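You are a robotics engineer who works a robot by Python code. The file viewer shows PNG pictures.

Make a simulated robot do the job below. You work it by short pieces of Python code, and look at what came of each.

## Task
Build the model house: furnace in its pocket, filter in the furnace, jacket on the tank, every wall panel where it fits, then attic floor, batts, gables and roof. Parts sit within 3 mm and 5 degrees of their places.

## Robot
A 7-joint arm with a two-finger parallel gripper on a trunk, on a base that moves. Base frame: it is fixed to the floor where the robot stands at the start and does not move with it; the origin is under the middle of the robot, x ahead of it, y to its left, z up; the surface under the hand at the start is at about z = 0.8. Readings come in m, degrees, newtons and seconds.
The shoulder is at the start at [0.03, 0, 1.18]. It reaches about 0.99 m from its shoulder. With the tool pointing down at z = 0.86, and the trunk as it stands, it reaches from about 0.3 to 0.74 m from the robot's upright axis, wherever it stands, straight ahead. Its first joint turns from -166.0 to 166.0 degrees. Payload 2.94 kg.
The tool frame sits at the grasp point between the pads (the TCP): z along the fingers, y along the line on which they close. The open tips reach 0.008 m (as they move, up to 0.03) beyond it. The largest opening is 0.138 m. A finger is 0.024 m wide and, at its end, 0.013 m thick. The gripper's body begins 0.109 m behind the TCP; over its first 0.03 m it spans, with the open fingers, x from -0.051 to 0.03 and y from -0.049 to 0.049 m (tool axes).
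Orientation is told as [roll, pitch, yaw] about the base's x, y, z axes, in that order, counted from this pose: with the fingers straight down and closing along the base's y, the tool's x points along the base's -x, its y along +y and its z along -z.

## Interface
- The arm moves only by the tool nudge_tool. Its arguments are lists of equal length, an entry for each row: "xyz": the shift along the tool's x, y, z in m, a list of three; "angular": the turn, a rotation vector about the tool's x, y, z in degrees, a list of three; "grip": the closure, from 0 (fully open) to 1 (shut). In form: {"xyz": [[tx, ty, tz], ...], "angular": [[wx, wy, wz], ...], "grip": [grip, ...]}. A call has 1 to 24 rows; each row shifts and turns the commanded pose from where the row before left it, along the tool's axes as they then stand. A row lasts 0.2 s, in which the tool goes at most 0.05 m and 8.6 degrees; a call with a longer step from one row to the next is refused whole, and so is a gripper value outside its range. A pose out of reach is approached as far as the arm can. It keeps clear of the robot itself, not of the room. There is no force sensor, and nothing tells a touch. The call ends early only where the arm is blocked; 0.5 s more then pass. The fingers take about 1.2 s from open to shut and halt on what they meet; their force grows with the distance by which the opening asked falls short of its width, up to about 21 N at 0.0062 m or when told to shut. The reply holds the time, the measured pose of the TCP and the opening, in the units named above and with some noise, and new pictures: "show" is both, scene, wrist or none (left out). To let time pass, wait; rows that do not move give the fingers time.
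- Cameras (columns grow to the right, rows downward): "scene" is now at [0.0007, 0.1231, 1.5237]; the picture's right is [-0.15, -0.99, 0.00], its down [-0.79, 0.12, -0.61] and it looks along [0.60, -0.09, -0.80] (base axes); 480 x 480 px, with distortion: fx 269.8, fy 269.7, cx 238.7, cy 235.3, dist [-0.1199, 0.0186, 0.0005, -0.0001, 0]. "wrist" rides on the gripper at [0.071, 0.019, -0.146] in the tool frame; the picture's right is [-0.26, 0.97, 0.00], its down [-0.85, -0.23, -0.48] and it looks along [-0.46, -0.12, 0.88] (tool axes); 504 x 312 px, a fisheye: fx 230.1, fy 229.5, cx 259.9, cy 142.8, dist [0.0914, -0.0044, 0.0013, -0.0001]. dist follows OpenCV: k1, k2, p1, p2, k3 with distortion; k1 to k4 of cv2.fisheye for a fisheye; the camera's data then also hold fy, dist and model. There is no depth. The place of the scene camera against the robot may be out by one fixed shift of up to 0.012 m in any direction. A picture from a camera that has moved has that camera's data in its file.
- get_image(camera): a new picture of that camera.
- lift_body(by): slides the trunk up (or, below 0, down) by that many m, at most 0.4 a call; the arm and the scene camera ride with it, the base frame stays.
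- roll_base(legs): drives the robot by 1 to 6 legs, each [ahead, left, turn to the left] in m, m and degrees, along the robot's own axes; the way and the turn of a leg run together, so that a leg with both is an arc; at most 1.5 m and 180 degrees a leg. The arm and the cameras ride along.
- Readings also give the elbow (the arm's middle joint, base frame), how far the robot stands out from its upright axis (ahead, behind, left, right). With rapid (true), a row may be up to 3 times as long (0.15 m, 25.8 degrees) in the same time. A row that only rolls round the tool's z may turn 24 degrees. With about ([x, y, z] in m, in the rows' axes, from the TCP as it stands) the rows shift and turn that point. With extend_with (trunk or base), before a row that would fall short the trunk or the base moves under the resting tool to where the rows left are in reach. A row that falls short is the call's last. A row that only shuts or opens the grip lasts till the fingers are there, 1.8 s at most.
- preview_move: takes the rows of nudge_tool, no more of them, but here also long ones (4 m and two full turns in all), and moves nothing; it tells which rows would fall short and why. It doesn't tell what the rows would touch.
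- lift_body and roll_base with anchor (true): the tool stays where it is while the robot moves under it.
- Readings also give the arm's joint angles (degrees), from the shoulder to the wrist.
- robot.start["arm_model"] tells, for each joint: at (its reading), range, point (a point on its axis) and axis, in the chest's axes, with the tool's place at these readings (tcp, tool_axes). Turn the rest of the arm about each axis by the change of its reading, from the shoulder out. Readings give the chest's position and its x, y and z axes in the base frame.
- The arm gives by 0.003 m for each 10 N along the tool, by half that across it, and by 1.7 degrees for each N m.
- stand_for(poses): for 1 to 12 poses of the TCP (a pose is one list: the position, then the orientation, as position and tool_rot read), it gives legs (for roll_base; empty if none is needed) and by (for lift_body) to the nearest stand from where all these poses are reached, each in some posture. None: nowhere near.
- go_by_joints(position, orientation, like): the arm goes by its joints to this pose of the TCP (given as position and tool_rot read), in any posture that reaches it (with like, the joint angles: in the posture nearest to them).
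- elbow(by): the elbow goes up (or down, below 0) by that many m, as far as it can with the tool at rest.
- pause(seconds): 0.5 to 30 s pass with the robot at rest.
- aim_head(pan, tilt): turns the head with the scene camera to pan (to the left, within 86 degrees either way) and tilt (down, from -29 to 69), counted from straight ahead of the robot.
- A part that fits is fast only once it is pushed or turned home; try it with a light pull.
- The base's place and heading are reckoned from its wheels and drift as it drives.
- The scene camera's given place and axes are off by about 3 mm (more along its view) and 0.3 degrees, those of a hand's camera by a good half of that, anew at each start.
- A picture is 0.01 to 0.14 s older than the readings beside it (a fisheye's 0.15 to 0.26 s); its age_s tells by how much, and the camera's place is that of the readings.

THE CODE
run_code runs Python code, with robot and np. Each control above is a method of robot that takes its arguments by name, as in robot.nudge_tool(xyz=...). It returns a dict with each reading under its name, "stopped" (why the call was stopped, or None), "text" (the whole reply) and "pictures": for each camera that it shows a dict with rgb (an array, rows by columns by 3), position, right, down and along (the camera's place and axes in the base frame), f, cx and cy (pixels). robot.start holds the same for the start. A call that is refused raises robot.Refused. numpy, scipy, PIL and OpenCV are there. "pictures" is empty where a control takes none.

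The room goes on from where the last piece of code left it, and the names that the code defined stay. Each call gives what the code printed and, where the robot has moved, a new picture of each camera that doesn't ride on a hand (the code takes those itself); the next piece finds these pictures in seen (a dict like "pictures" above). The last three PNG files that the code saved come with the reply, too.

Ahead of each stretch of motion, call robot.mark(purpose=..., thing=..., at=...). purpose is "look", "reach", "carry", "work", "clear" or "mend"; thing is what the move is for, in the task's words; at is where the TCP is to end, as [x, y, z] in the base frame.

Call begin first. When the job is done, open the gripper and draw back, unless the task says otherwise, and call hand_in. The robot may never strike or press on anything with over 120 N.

Request:
begin()

```text
The code runs in /workdir/runs/start0.
time_s: 0.0
position: [0.4192, 0.1084, 1.1095]
tool_rot: [0.0, 0.0, 0.0]
width: 0.1379
joint angles: [-14.7, 8.2, 1.1, 112.5, -0.2, 59.3, 15.9]
elbow: [0.1142, 0.023, 1.5298]
trunk travel left (down, up): [-0.4, 0.054]
robot x, y, heading: [-0.002, 0.0028, 0.2]
stands out: [0.469, 0.283, 0.283, 0.283]
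chest position: [0.0009, -0.0003, 1.179]
chest axes: [[1.0, 0.0, 0.0], [0.0, 1.0, 0.0], [0.0, 0.0, 1.0]]
head pan, tilt: [-8.4, 52.8]
at 0 s; pictures: scene
```

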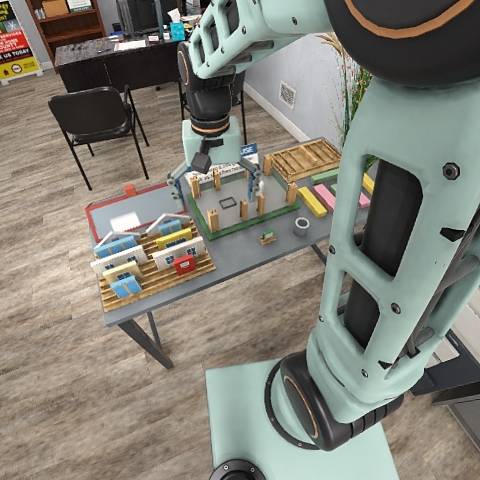

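```python
import cv2, json
from PIL import Image
print({k:v for k,v in robot.start.items() if k not in('pictures',)})
s=robot.get_image(camera='scene'); w=robot.get_image(camera='wrist')
print(s.keys()); 
for r in (s,w):
    for k,p in r['pictures'].items():
        print(k,{a:b for a,b in p.items() if a!='rgb'})
S0=s['pictures']['scene'];W0=w['pictures']['wrist']
def save(img,name,sc=1,box=None):
    im=np.array(img)
    if box: im=im[box[1]:box[3],box[0]:box[2]]
    im=cv2.resize(im,None,fx=sc,fy=sc,interpolation=cv2.INTER_CUBIC)
    Image.fromarray(im).save(name)
save(S0['rgb'],'s.png',4,(70,120,390,340))
save(W0['rgb'],'w.png',3)
```

```text
{'stopped': None, 'text': 'time_s: 0.0\nposition: [0.4192, 0.1084, 1.1095]\ntool_rot: [0.0, 0.0, 0.0]\nwidth: 0.1379\njoint angles: [-14.7, 8.2, 1.1, 112.5, -0.2, 59.3, 15.9]\nelbow: [0.1142, 0.023, 1.5298]\ntrunk travel left (down, up): [-0.4, 0.054]\nrobot x, y, heading: [-0.002, 0.0028, 0.2]\nstands out: [0.469, 0.283, 0.283, 0.283]\nchest position: [0.0009, -0.0003, 1.179]\nchest axes: [[1.0, 0.0, 0.0], [0.0, 1.0, 0.0], [0.0, 0.0, 1.0]]\nhead pan, tilt: [-8.4, 52.8]', 'time_s': 0.0, 'position': [0.4192, 0.1084, 1.1095], 'tool_rot': [0.0, 0.0, 0.0], 'width': 0.1379, 'joint angles': [-14.7, 8.2, 1.1, 112.5, -0.2, 59.3, 15.9], 'elbow': [0.1142, 0.023, 1.5298], 'trunk travel left (down, up)': [-0.4, 0.054], 'robot x, y, heading': [-0.002, 0.0028, 0.2], 'stands out': [0.469, 0.283, 0.283, 0.283], 'chest position': [0.0009, -0.0003, 1.179], 'chest axes': [[1.0, 0.0, 0.0], [0.0, 1.0, 0.0], [0.0, 0.0, 1.0]], 'head pan, tilt': [-8.4, 52.8], 'arm_model': {'at': [-14.72, 8.19, 1.07, 112.52, -0.18, 59.29, 15.86], 'range': [[-164.0, 164.0], [-84.0, 118.0], [-147.0, 147.0], [2.0, 147.0], [-164.0, 164.0], [-115.0, 115.0], [-172.0, 172.0]],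 'point': [[0.03, 0.0, -0.14], [0.03, 0.0, 0.0], [0.0449, 0.0039, 0.1069], [0.1122, 0.0222, 0.3515], [0.2216, 0.0532, 0.3237], [0.4185, 0.1092, 0.2022], [0.4185, 0.1092, 0.1322]], 'axis': [[0.0, 0.0, -1.0], [-0.2541, 0.9672, 0.0], [0.1377, 0.0362, 0.9898], [-0.2719, 0.9623, 0.0027], [0.827, 0.2351, -0.5106], [-0.2734, 0.9619, 0.0], [0.0001, 0.0, -1.0]], 'slides': [False, False, False, False, False, False, False], 'tcp': [0.4185, 0.1092, -0.0698], 'tool_axes': [[-1.0, -0.0001, -0.0001], [-0.0001, 1.0, 0.0], [0.0001, 0.0, -1.0]]}}
dict_keys(['stopped', 'text', 'taken', 'pictures'])
scene {'position': array([7.0000e-04, 1.2310e-01, 1.5237e+00]), 'right': array([-0.1465, -0.9892,  0.    ]), 'down': array([-0.7874,  0.1166, -0.6053]), 'along': array([ 0.5987, -0.0887, -0.796 ]), 'f': 269.8, 'cx': 238.7, 'cy': 235.3, 'fy': 269.7, 'dist': array([-1.199e-01,  1.860e-02,  5.000e-04, -1.000e-04,  0.000e+00]), 'model': 'radial', 'age_s': 0.081}
wrist {'position': array([0.3478, 0.128 , 1.2562]), 'right': array([ 2.616e-01,  9.652e-01, -3.000e-04]), 'down': array([ 0.8483, -0.2299,  0.4771]), 'along': array([ 0.4604, -0.125 , -0.8789]), 'f': 230.1, 'cx': 259.9, 'cy': 142.8, 'fy': 229.5, 'dist': array([ 0.0914, -0.0044,  0.0013, -0.0001]), 'model': 'fisheye', 'age_s': 0.235}
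at 0 s; pictures: s.png, w.png
```

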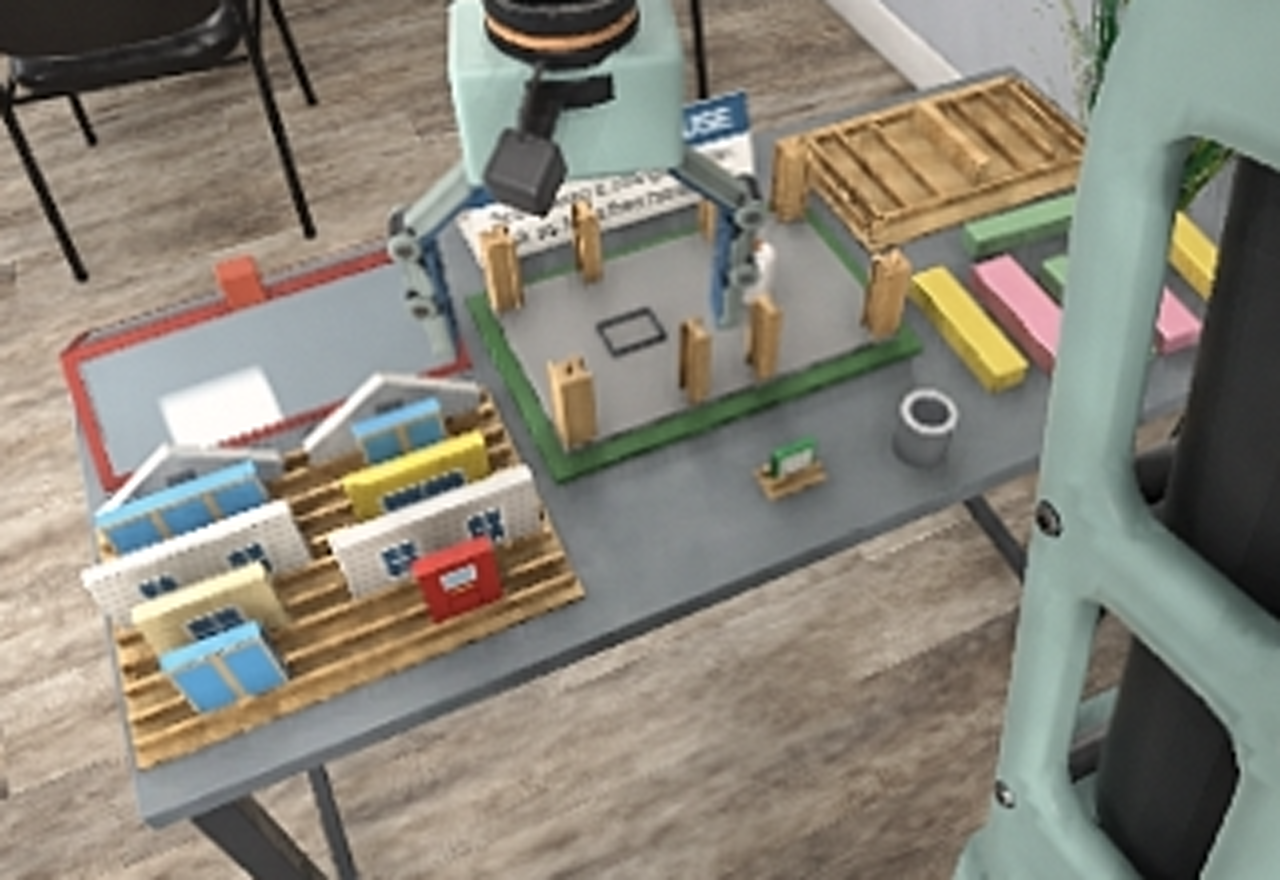

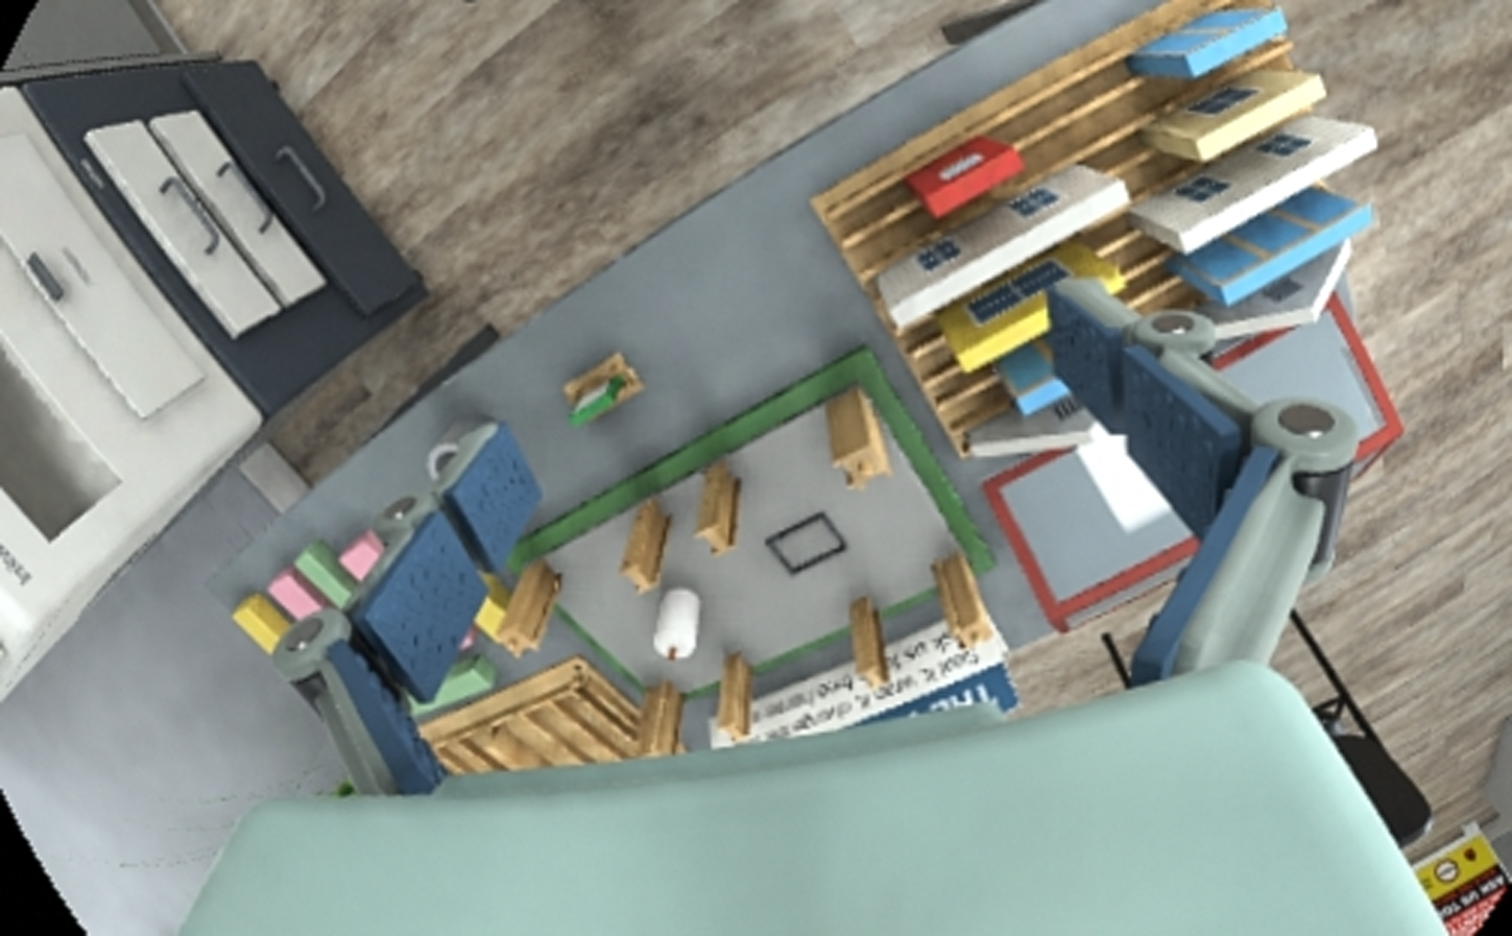

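```python
from scipy.spatial.transform import Rotation as Rot
from scipy.optimize import least_squares
def camR(c):
    R=np.array([c['right'],c['down'],c['along']],float)
    U,_,Vt=np.linalg.svd(R); return U@Vt
def proj(c,P):
    P=np.asarray(P,float); sh=P.shape[:-1]; P=P.reshape(-1,3)
    q=(P-np.array(c['position']))@camR(c).T
    d=c['dist']
    if c['model']=='fisheye':
        r=np.hypot(q[:,0],q[:,1])+1e-12; th=np.arctan2(r,q[:,2])
        td=th*(1+d[0]*th**2+d[1]*th**4+d[2]*th**6+d[3]*th**8)
        x=q[:,0]/r*td; y=q[:,1]/r*td
    else:
        z=np.maximum(q[:,2],1e-6)
        a=q[:,0]/z;b=q[:,1]/z;r2=np.minimum(a*a+b*b,4)
        k=1+d[0]*r2+d[1]*r2**2+d[4]*r2**3
        x=a*k+2*d[2]*a*b+d[3]*(r2+2*a*a); y=b*k+d[2]*(r2+2*b*b)+2*d[3]*a*b
    return np.stack([c['f']*x+c['cx'],c['fy']*y+c['cy']],-1).reshape(sh+(2,))
def ray(c,uv):
    uv=np.asarray(uv,float); d=c['dist']
    x=(uv[0]-c['cx'])/c['f']; y=(uv[1]-c['cy'])/c['fy']
    if c['model']=='fisheye':
        td=np.hypot(x,y)+1e-12; th=td
        for _ in range(30): th=td/(1+d[0]*th**2+d[1]*th**4+d[2]*th**6+d[3]*th**8)
        v=np.array([x/td*np.sin(th),y/td*np.sin(th),np.cos(th)])
    else:
        a,b=x,y
        for _ in range(40):
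            r2=a*a+b*b;k=1+d[0]*r2+d[1]*r2**2+d[4]*r2**3
            a=(x-2*d[2]*a*b-d[3]*(r2+2*a*a))/k; b=(y-d[2]*(r2+2*b*b)-2*d[3]*a*b)/k
        v=np.array([a,b,1.]);v/=np.linalg.norm(v)
    return camR(c).T@v
def onz(c,uv,z):
    v=ray(c,uv);p=np.array(c['position']);return p+v*(z-p[2])/v[2]
def tri(obs):
    A=np.zeros((3,3));b=np.zeros(3)
    for c,uv in obs:
        v=ray(c,uv);M=np.eye(3)-np.outer(v,v);A+=M;b+=M@np.array(c['position'])
    p=np.linalg.solve(A,b)
    return p,[np.round(proj(c,p)-np.array(uv),1) for c,uv in obs]
def ortho(c,z,xr,yr,res=0.001,T=None,grid=0.05):
    # picture: up = +x, left = +y
    xs=np.arange(xr[1],xr[0],-res);ys=np.arange(yr[1],yr[0],-res)
    X,Y=np.meshgrid(xs,ys,indexing='ij');P=np.stack([X,Y,np.full_like(X,z)],-1)
    if T is not None: P=P@T[:3,:3].T+T[:3,3]
    uv=proj(c,P).astype(np.float32)
    im=cv2.remap(np.array(c['rgb']),uv[...,0],uv[...,1],cv2.INTER_CUBIC)
    if grid:
        for x in np.arange(np.ceil(xr[0]/grid)*grid,xr[1],grid):
            r=int(round((xr[1]-x)/res)); cv2.line(im,(0,r),(12,r),(255,0,0),1); cv2.putText(im,'%.3g'%round(x,4),(14,r+4),0,0.4,(255,255,0),1)
            for y in np.arange(np.ceil(yr[0]/grid)*grid,yr[1],grid):
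                cc=int(round((yr[1]-y)/res)); cv2.drawMarker(im,(cc,r),(255,0,255),cv2.MARKER_CROSS,5,1)
        for y in np.arange(np.ceil(yr[0]/grid)*grid,yr[1],grid):
            cc=int(round((yr[1]-y)/res)); cv2.line(im,(cc,0),(cc,12),(255,0,0),1); cv2.putText(im,'%.3g'%round(y,4),(cc-14,24),0,0.4,(255,255,0),1)
    return im
Image.fromarray(ortho(S0,0.8,(0.25,1.0),(-0.65,0.65))).save('s.png')
Image.fromarray(ortho(W0,0.8,(0.25,1.0),(-0.65,0.65))).save('w.png')
```

```text
at 0 s; pictures: s.png, w.png
```

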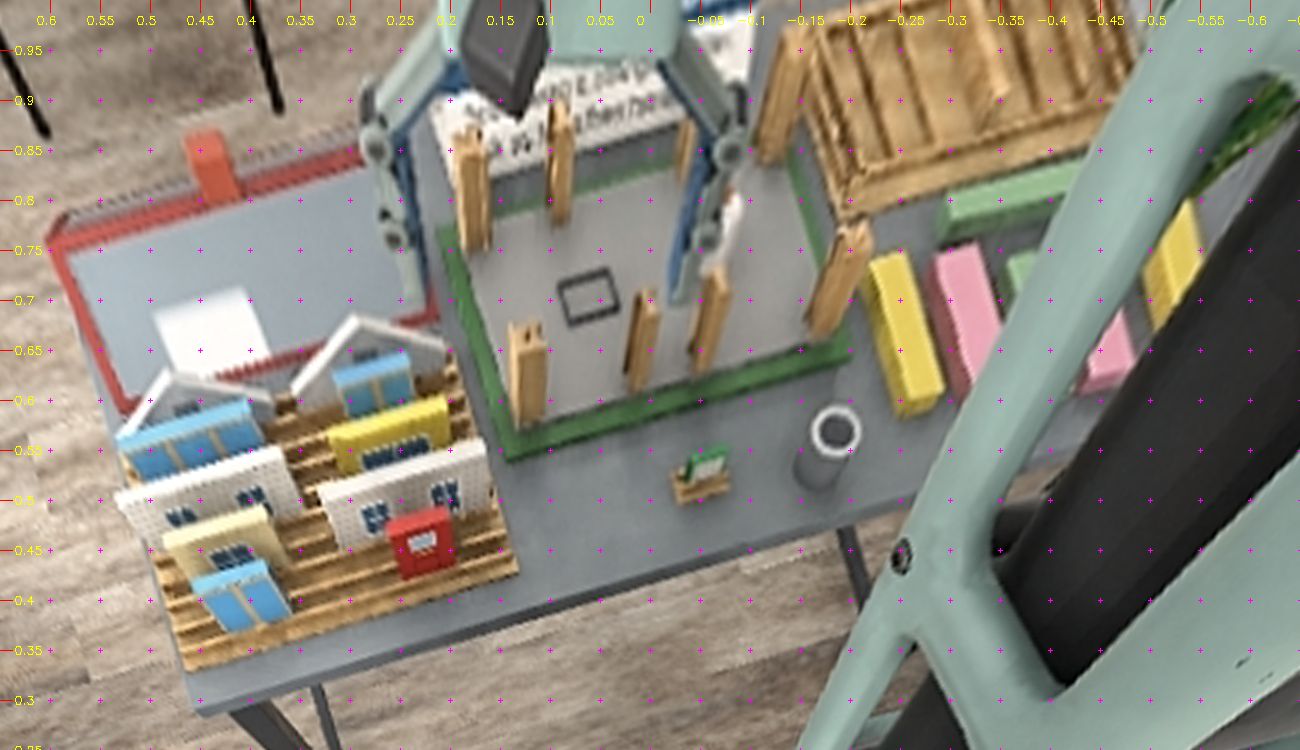

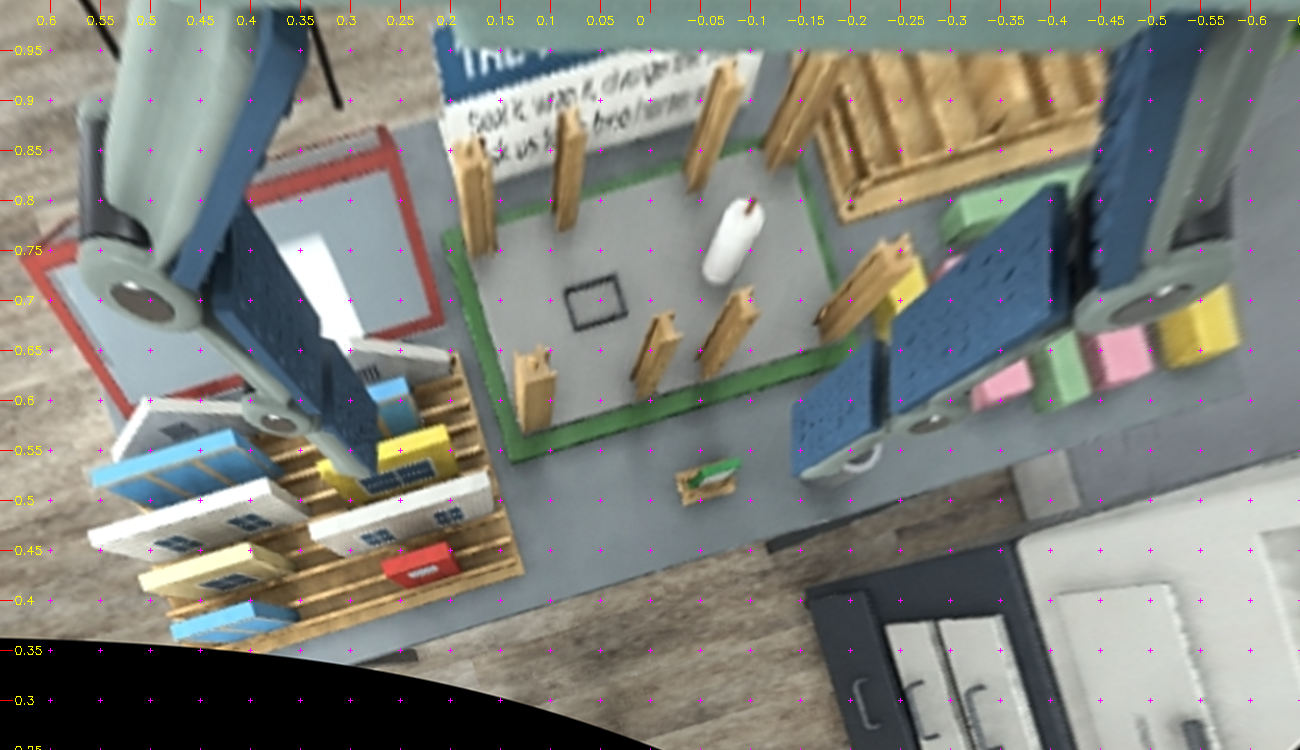

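```python
def o2p(px,py,xr=(0.25,1.0),yr=(-0.65,0.65),res=0.001,z=0.8): return np.array([xr[1]-py*res,yr[1]-px*res,z])
for a,b in [((508,461),(513,461)),((518,573),(523,573)),((557,281),(564,283)),((574,326),(577,331)),((620,311),(627,314))]:
    print(tri([(S0,proj(S0,o2p(*a))),(W0,proj(W0,o2p(*b)))]))
for z in (1.04,1.0,0.95,0.3):
    print(z,[np.round(onz(S0,uv,z),3) for uv in [(205,369),(279,358),(213,478),(400,479)]])
print(onz(S0,(170,368),0),onz(S0,(160,345),0),onz(S0,(325,262),0))
save(S0['rgb'],'s.png',3)
```

```text
(array([0.53887905, 0.13949532, 0.8002    ]), [array([ 0.7, -0.1]), array([ 1.1, -0.3])])
(array([0.42683   , 0.12949784, 0.80045702]), [array([ 0.8, -0.1]), array([ 1.2, -0.4])])
(array([0.69315716, 0.09137048, 0.82766299]), [array([ 0.7, -0.4]), array([ 1. , -0.7])])
(array([0.65075788, 0.07686515, 0.82541281]), [array([ 0.2, -0.1]), array([ 0.3, -0.2])])
(array([0.66159749, 0.03206694, 0.83073797]), [array([ 0.5, -0.4]), array([ 0.6, -0.7])])
1.04 [array([0.095, 0.166, 1.04 ]), array([0.094, 0.04 , 1.04 ]), array([-0.059,  0.169,  1.04 ]), array([-0.112, -0.098,  1.04 ])]
1.0 [array([0.102, 0.17 , 1.   ]), array([0.102, 0.033, 1.   ]), array([-0.064,  0.173,  1.   ]), array([-0.121, -0.117,  1.   ])]
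0.95 [array([0.112, 0.174, 0.95 ]), array([0.111, 0.024, 0.95 ]), array([-0.07 ,  0.177,  0.95 ]), array([-0.133, -0.139,  0.95 ])]
0.3 [array([0.238, 0.232, 0.3  ]), array([ 0.237, -0.088,  0.3  ]), array([-0.151,  0.239,  0.3  ]), array([-0.284, -0.437,  0.3  ])]
[0.32506318 0.4435326  0.        ] [0.45454736 0.497112   0.        ] [ 0.84063968 -0.5843345   0.        ]
at 0 s; pictures: s.png
```

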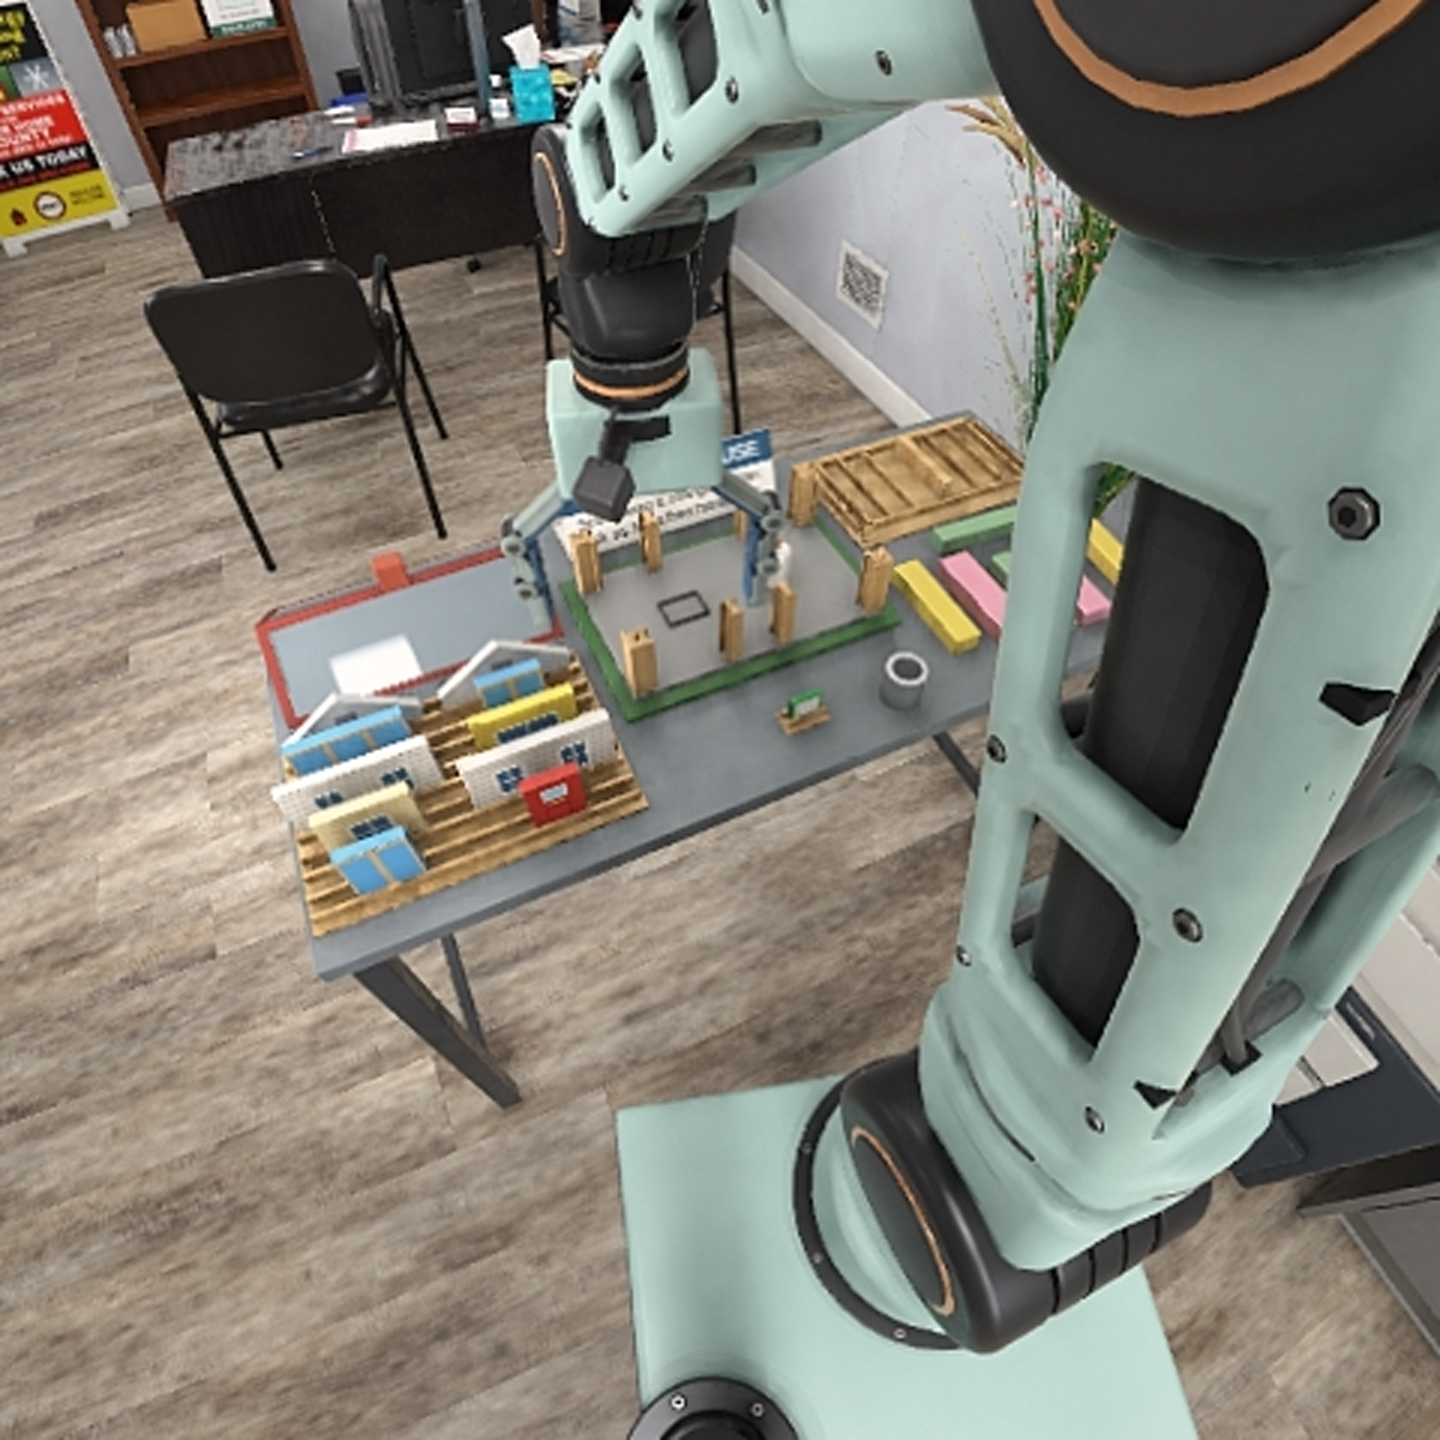

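```python
for uv in [(427,292),(260,62),(20,90),(262,425)]:
    print(uv,[np.round(onz(W0,np.array(uv)/3,z),2) for z in (0,0.3,0.6,0.9)])
for uv in [(1245,1185),(1305,1210),(1232,1165),(1350,990)]:
    print(uv,[np.round(onz(S0,np.array(uv)/3,z),2) for z in (0,0.3,0.6,0.9)])
print(tri([(W0,(427/3,292/3)),(S0,(1245/3,1185/3))]))
print(tri([(W0,(260/3,62/3)),(S0,(1245/3,1185/3))]))
save(W0['rgb'],'w.png',6,(0,20,230,270))
save(S0['rgb'],'s.png',8,(250,130,410,290))
```

```text
(427, 292) [array([ 0.52, -0.65,  0.  ]), array([ 0.48, -0.47,  0.3 ]), array([ 0.44, -0.28,  0.6 ]), array([ 0.4 , -0.09,  0.9 ])]
(260, 62) [array([-0.03, -0.81,  0.  ]), array([ 0.06, -0.58,  0.3 ]), array([ 0.15, -0.36,  0.6 ]), array([ 0.24, -0.14,  0.9 ])]
(20, 90) [array([-0.32, -1.52,  0.  ]), array([-0.16, -1.12,  0.3 ]), array([-0.  , -0.73,  0.6 ]), array([ 0.16, -0.34,  0.9 ])]
(262, 425) [array([ 0.67, -1.25,  0.  ]), array([ 0.59, -0.92,  0.3 ]), array([ 0.52, -0.59,  0.6 ]), array([ 0.44, -0.26,  0.9 ])]
(1245, 1185) [array([-0.03, -0.81,  0.  ]), array([-0.02, -0.62,  0.3 ]), array([-0.02, -0.44,  0.6 ]), array([-0.01, -0.26,  0.9 ])]
(1305, 1210) [array([-0.09, -0.9 ,  0.  ]), array([-0.07, -0.7 ,  0.3 ]), array([-0.06, -0.5 ,  0.6 ]), array([-0.04, -0.3 ,  0.9 ])]
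(1232, 1165) [array([ 0.01, -0.8 ,  0.  ]), array([ 0.01, -0.62,  0.3 ]), array([ 0.  , -0.44,  0.6 ]), array([ 0.  , -0.25,  0.9 ])]
(1350, 990) [array([ 0.25, -1.2 ,  0.  ]), array([ 0.2 , -0.94,  0.3 ]), array([ 0.15, -0.68,  0.6 ]), array([ 0.1 , -0.42,  0.9 ])]
(array([0.04371847, 1.41376591, 3.48260279]), [array([1017.2,  438.6]), array([2.80952648e+11, 2.34014718e+11])])
(array([-0.02902504, -0.7986592 ,  0.01193388]), [array([-0.1,  0.1]), array([-0.2,  0.1])])
at 0 s; pictures: w.png, s.png
```

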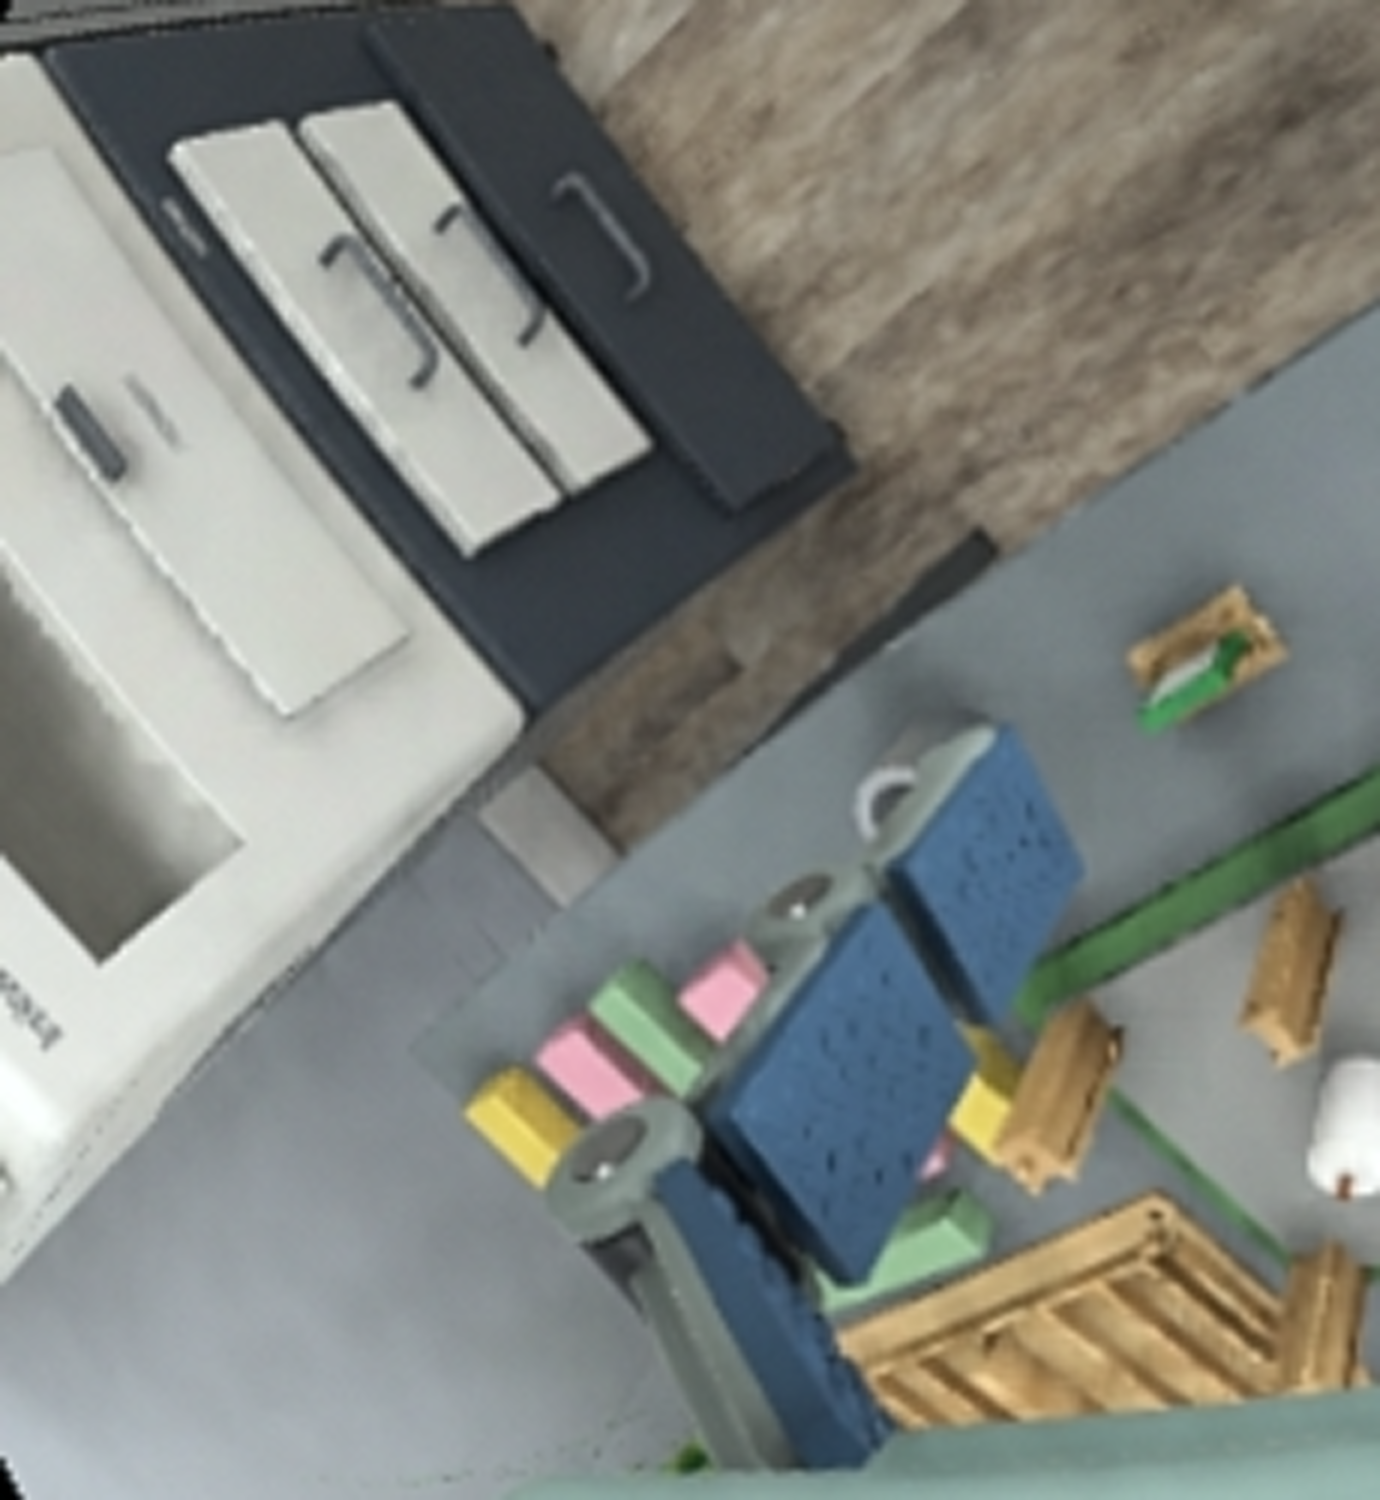

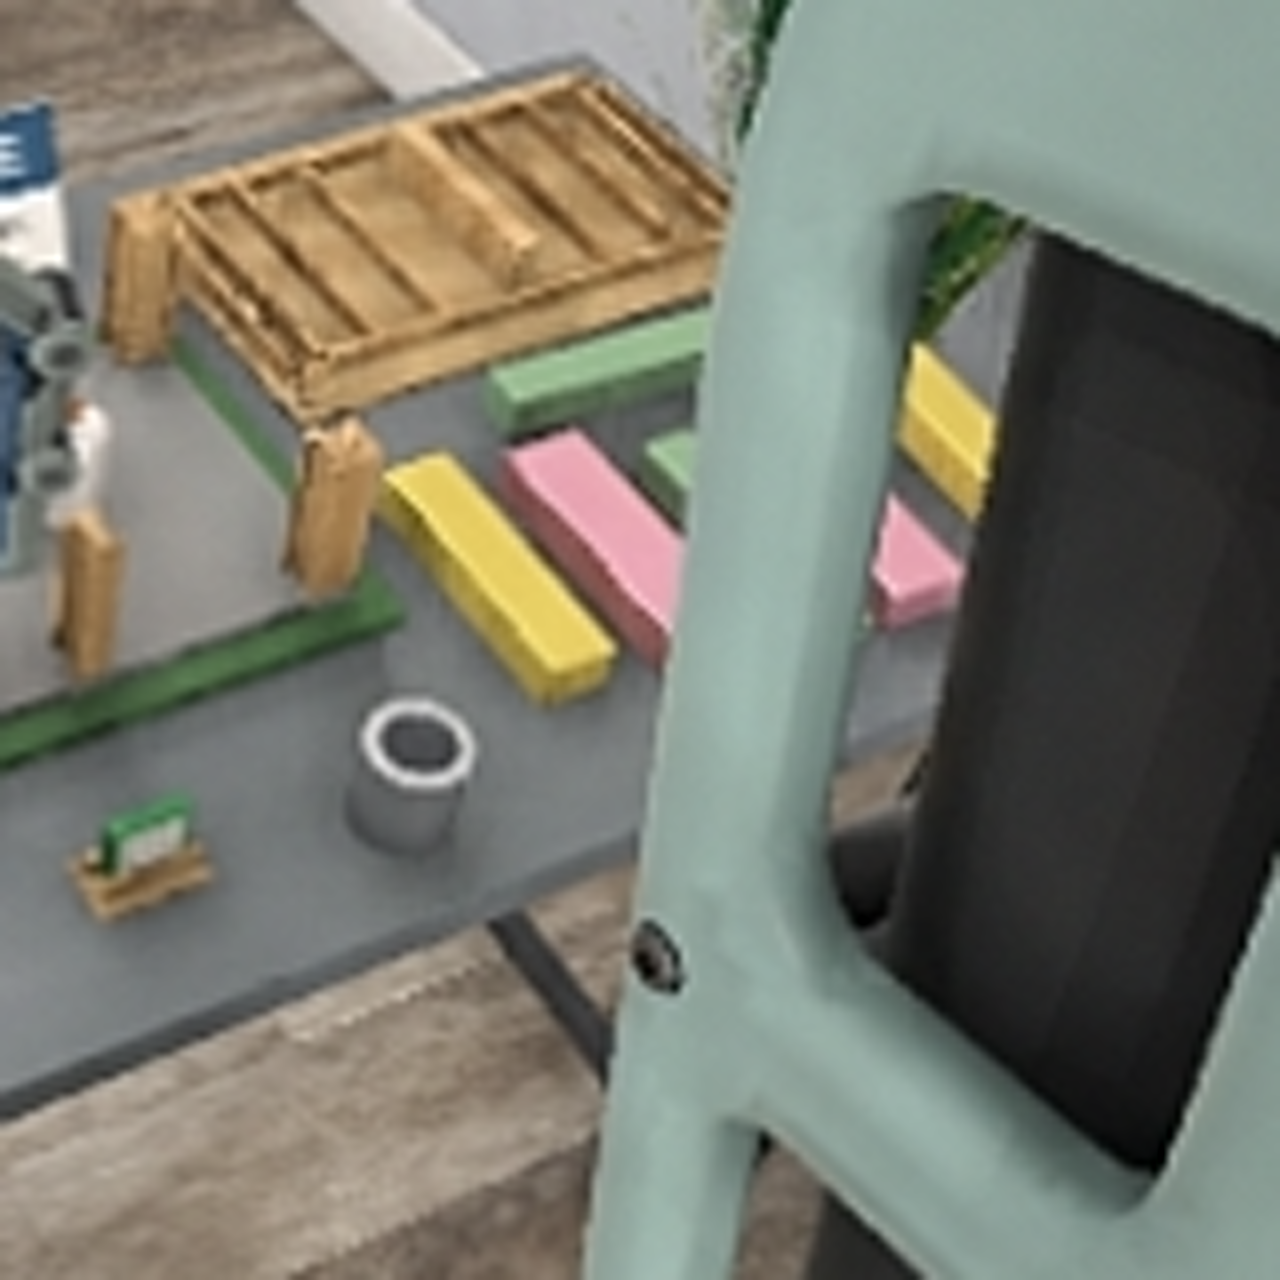

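```python
def avg(cam,n=6):
    ps=[robot.get_image(camera=cam)['pictures'][cam] for _ in range(n)]
    c=dict(ps[0]); c['rgb']=np.mean([np.array(p['rgb'],float) for p in ps],0).round().astype(np.uint8)
    for k in('position','right','down','along'): c[k]=np.mean([p[k] for p in ps],0)
    return c
S0=avg('scene');W0=avg('wrist')
save(S0['rgb'],'s.png',8,(80,160,240,320))
save(S0['rgb'],'s2.png',8,(170,120,330,280))
save(W0['rgb'],'w.png',6,(150,0,480,260))
```

```text
at 0 s; pictures: s.png, s2.png, w.png
```

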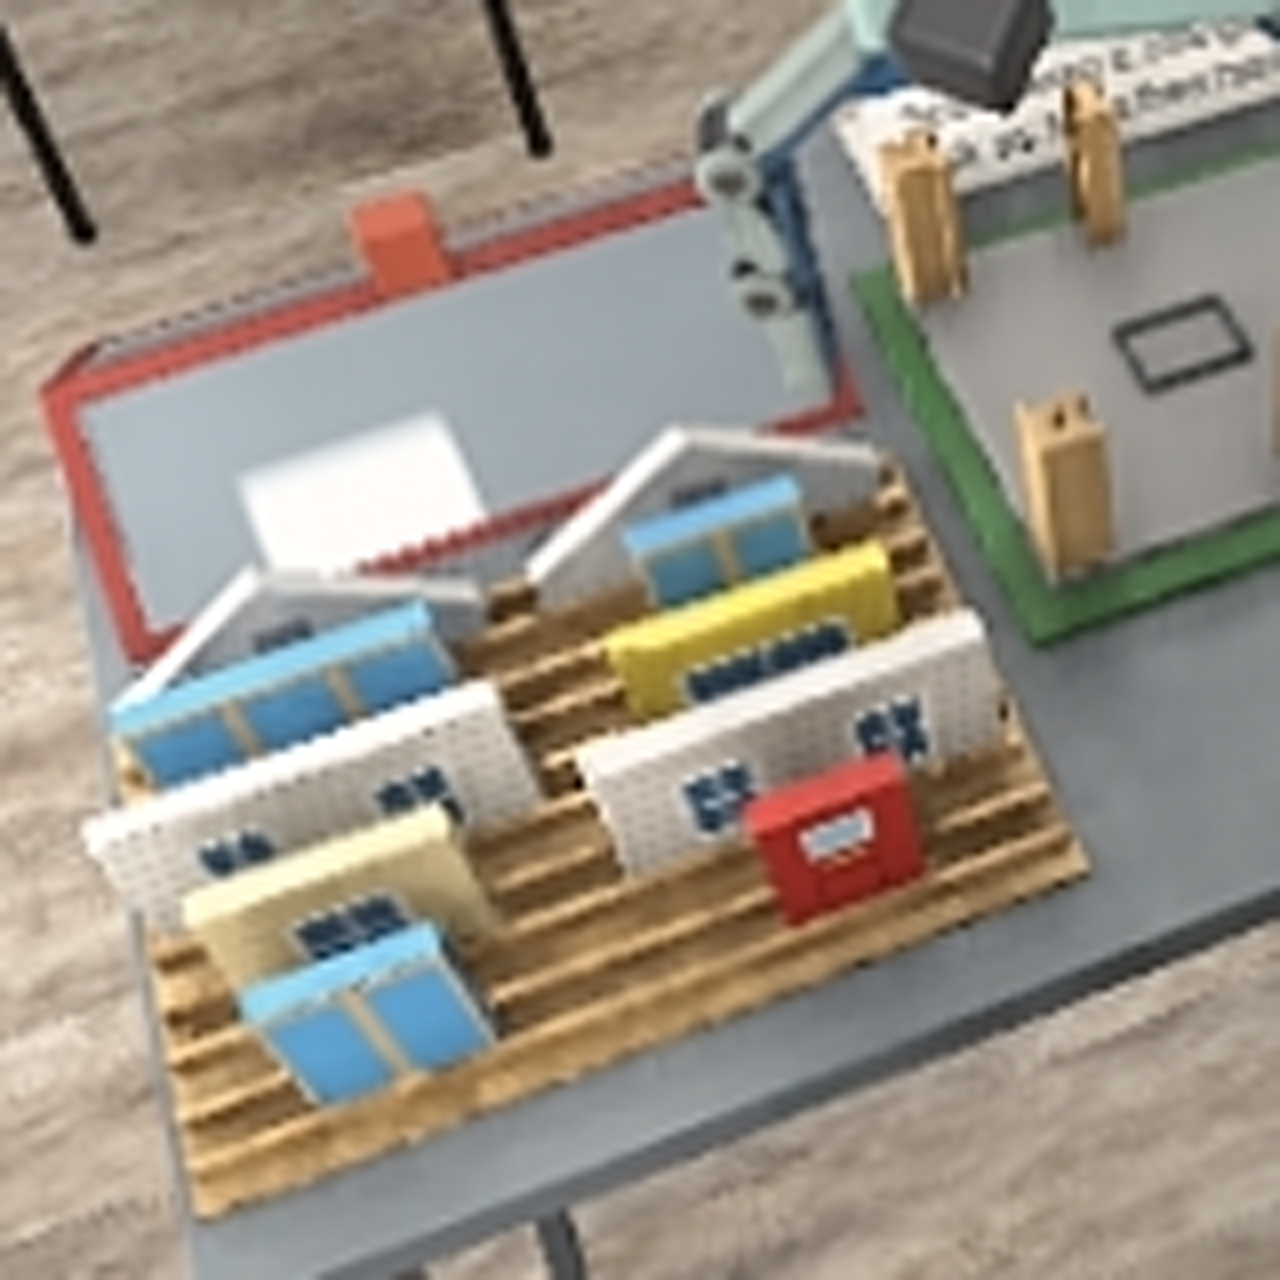

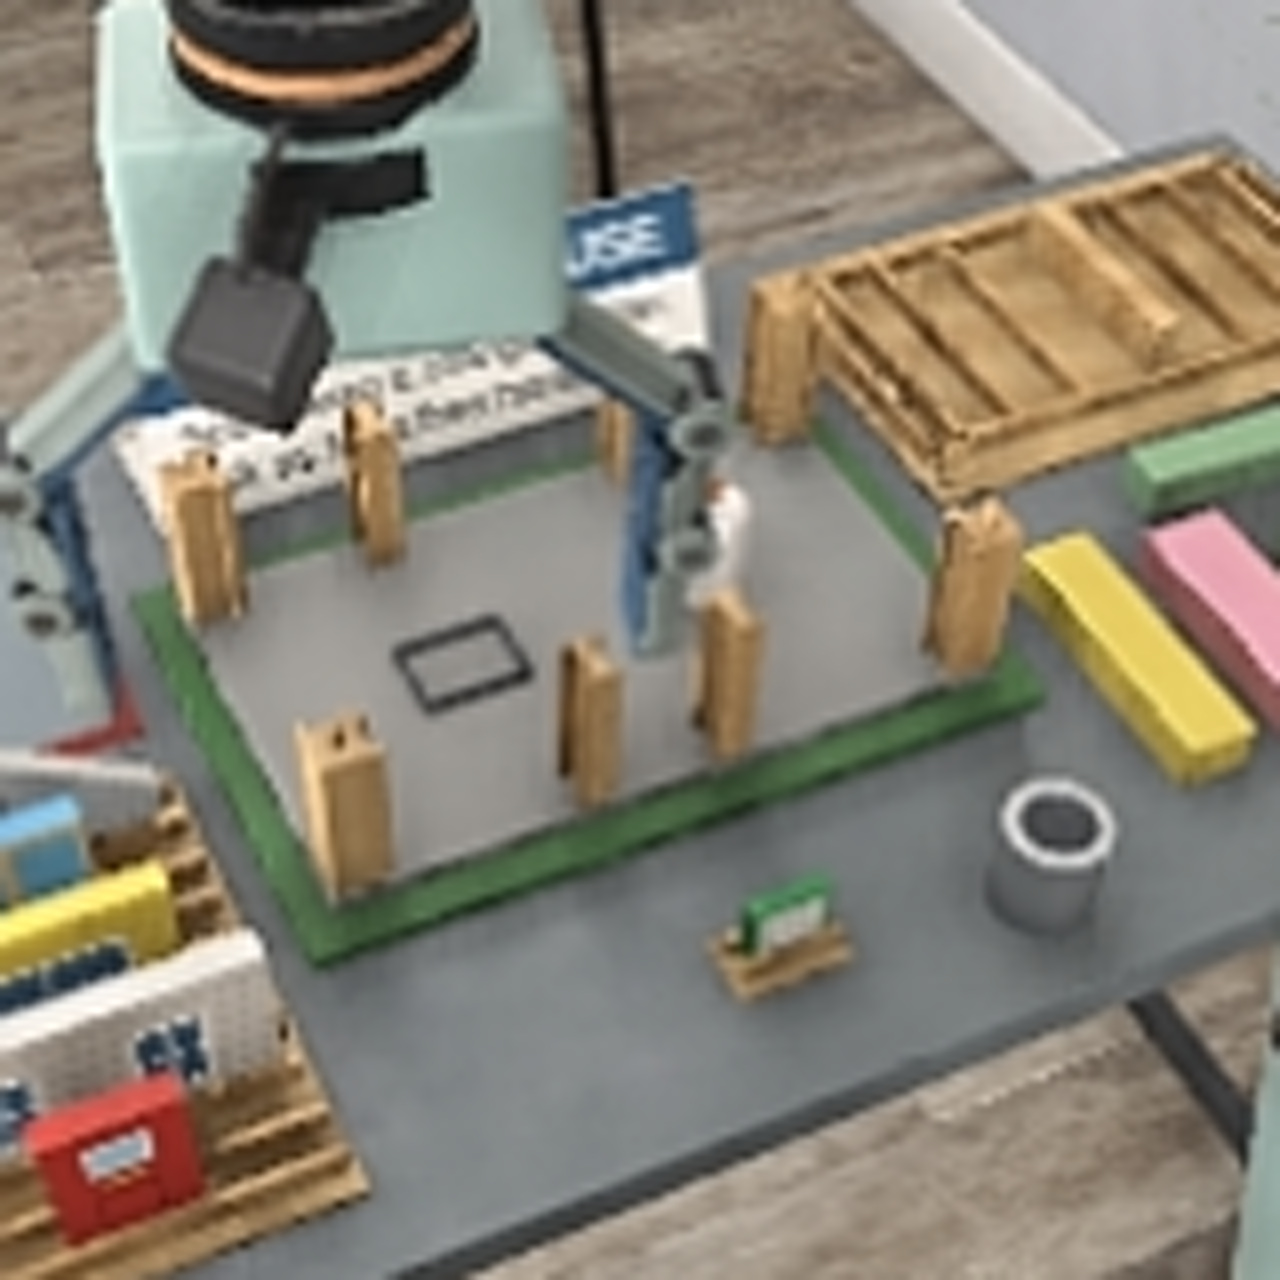

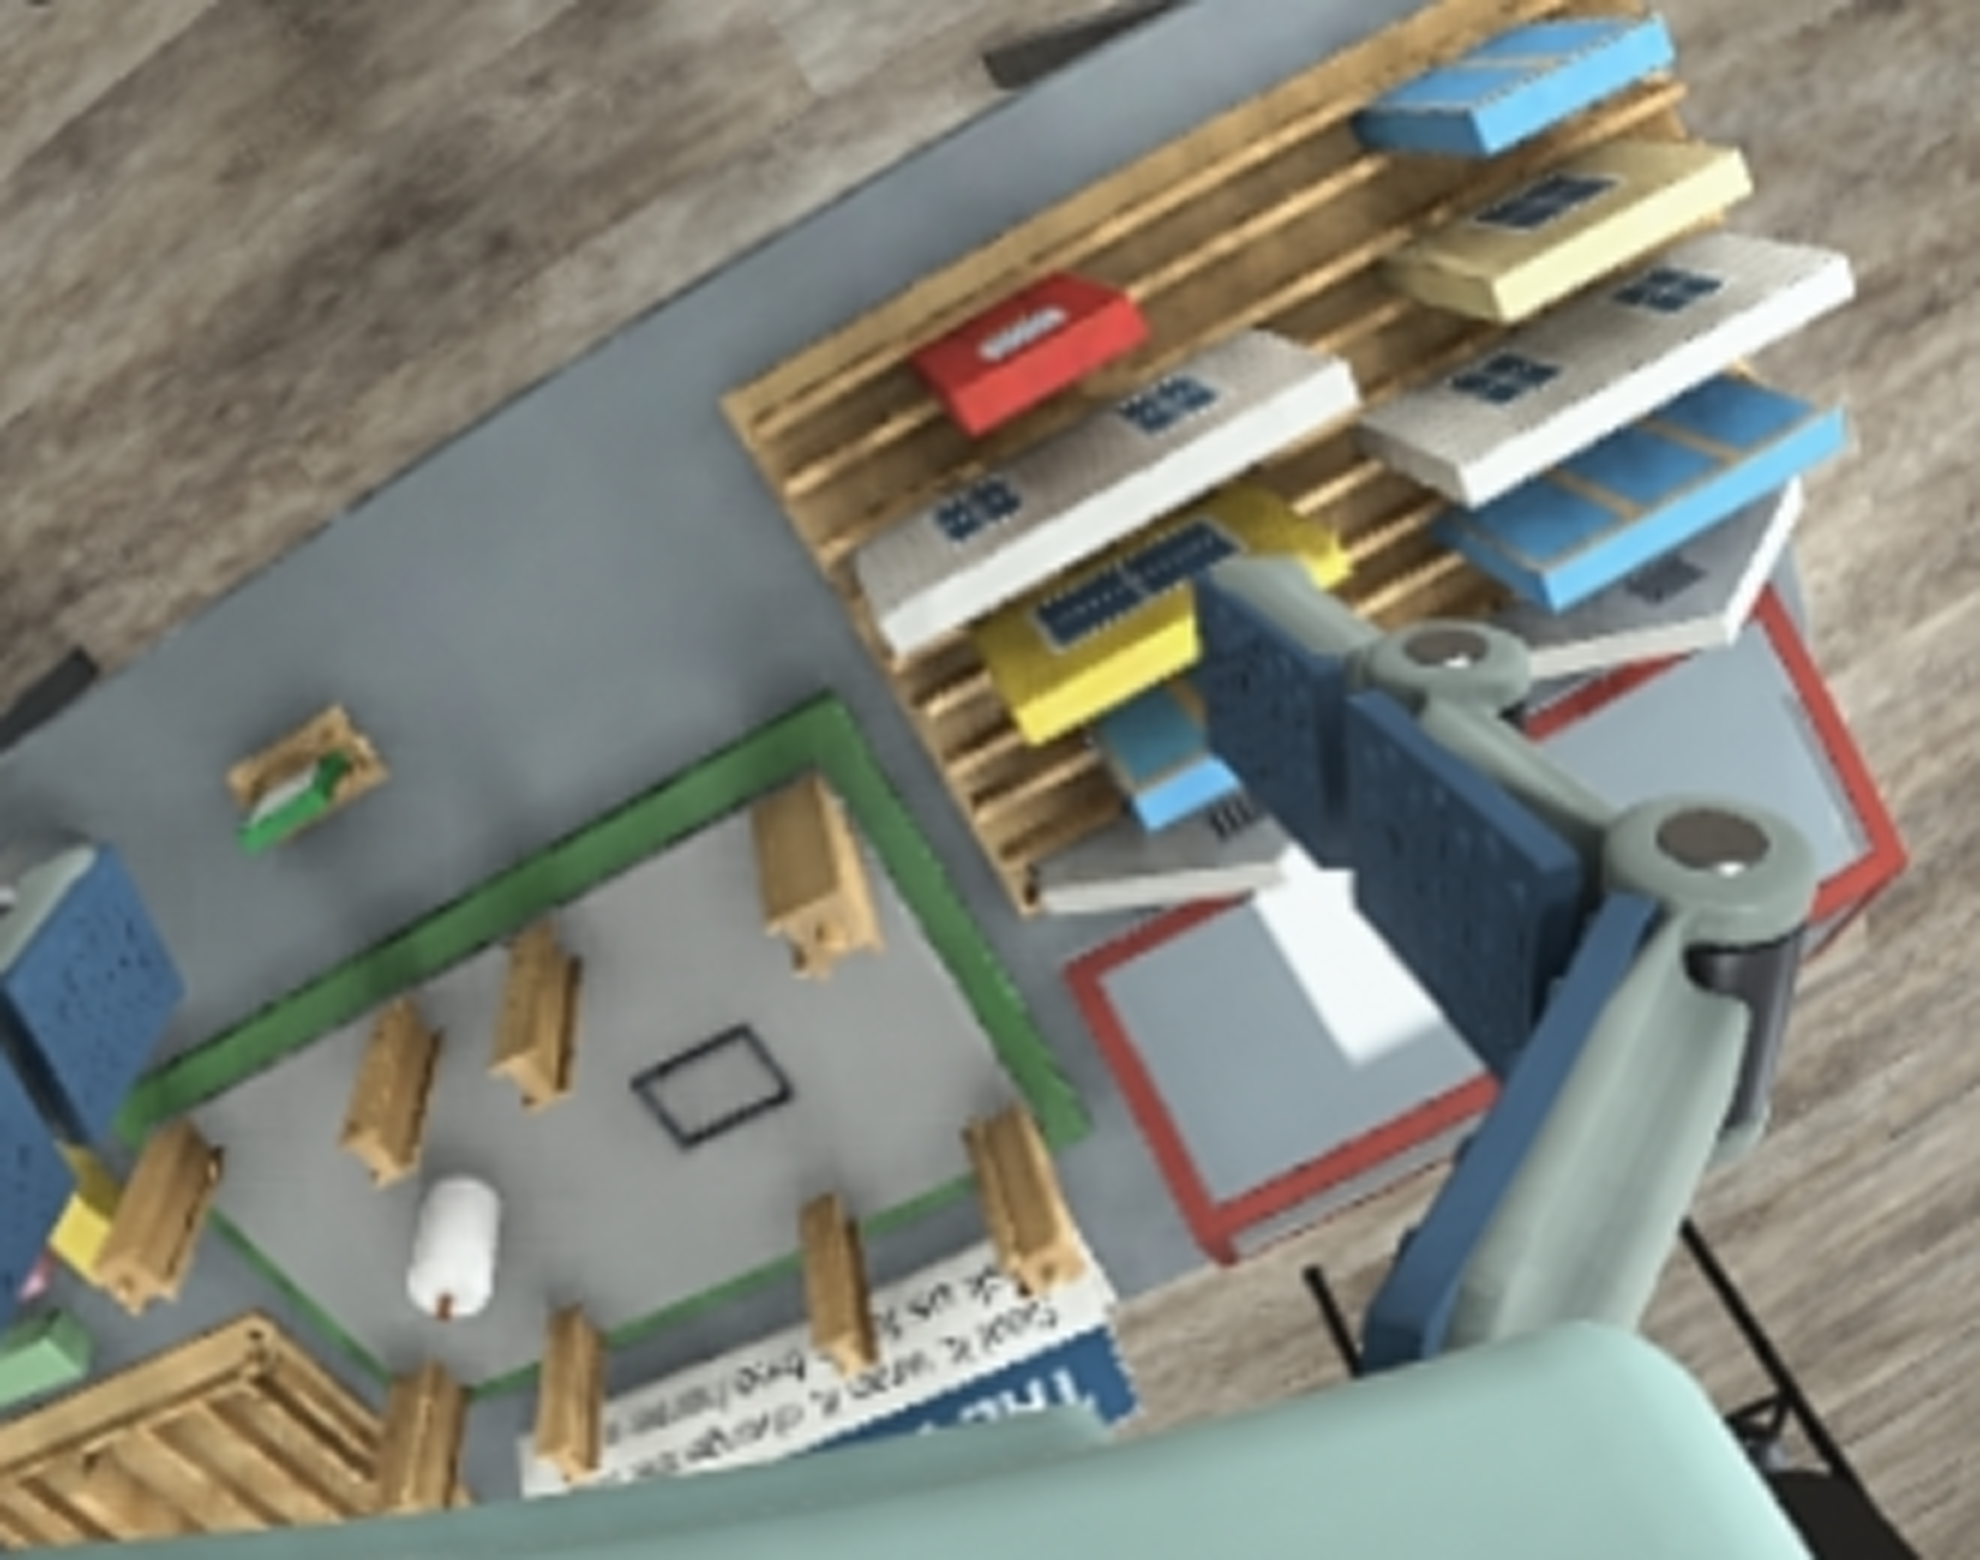

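```python
robot.mark(purpose='look',thing='furnace',at=[0.4192,0.1084,1.1095])
r=robot.aim_head(pan=55,tilt=45)
SL=avg('scene',3); save(SL['rgb'],'s.png',3)
```

```text
at 2 s; pictures: scene, s.png
```

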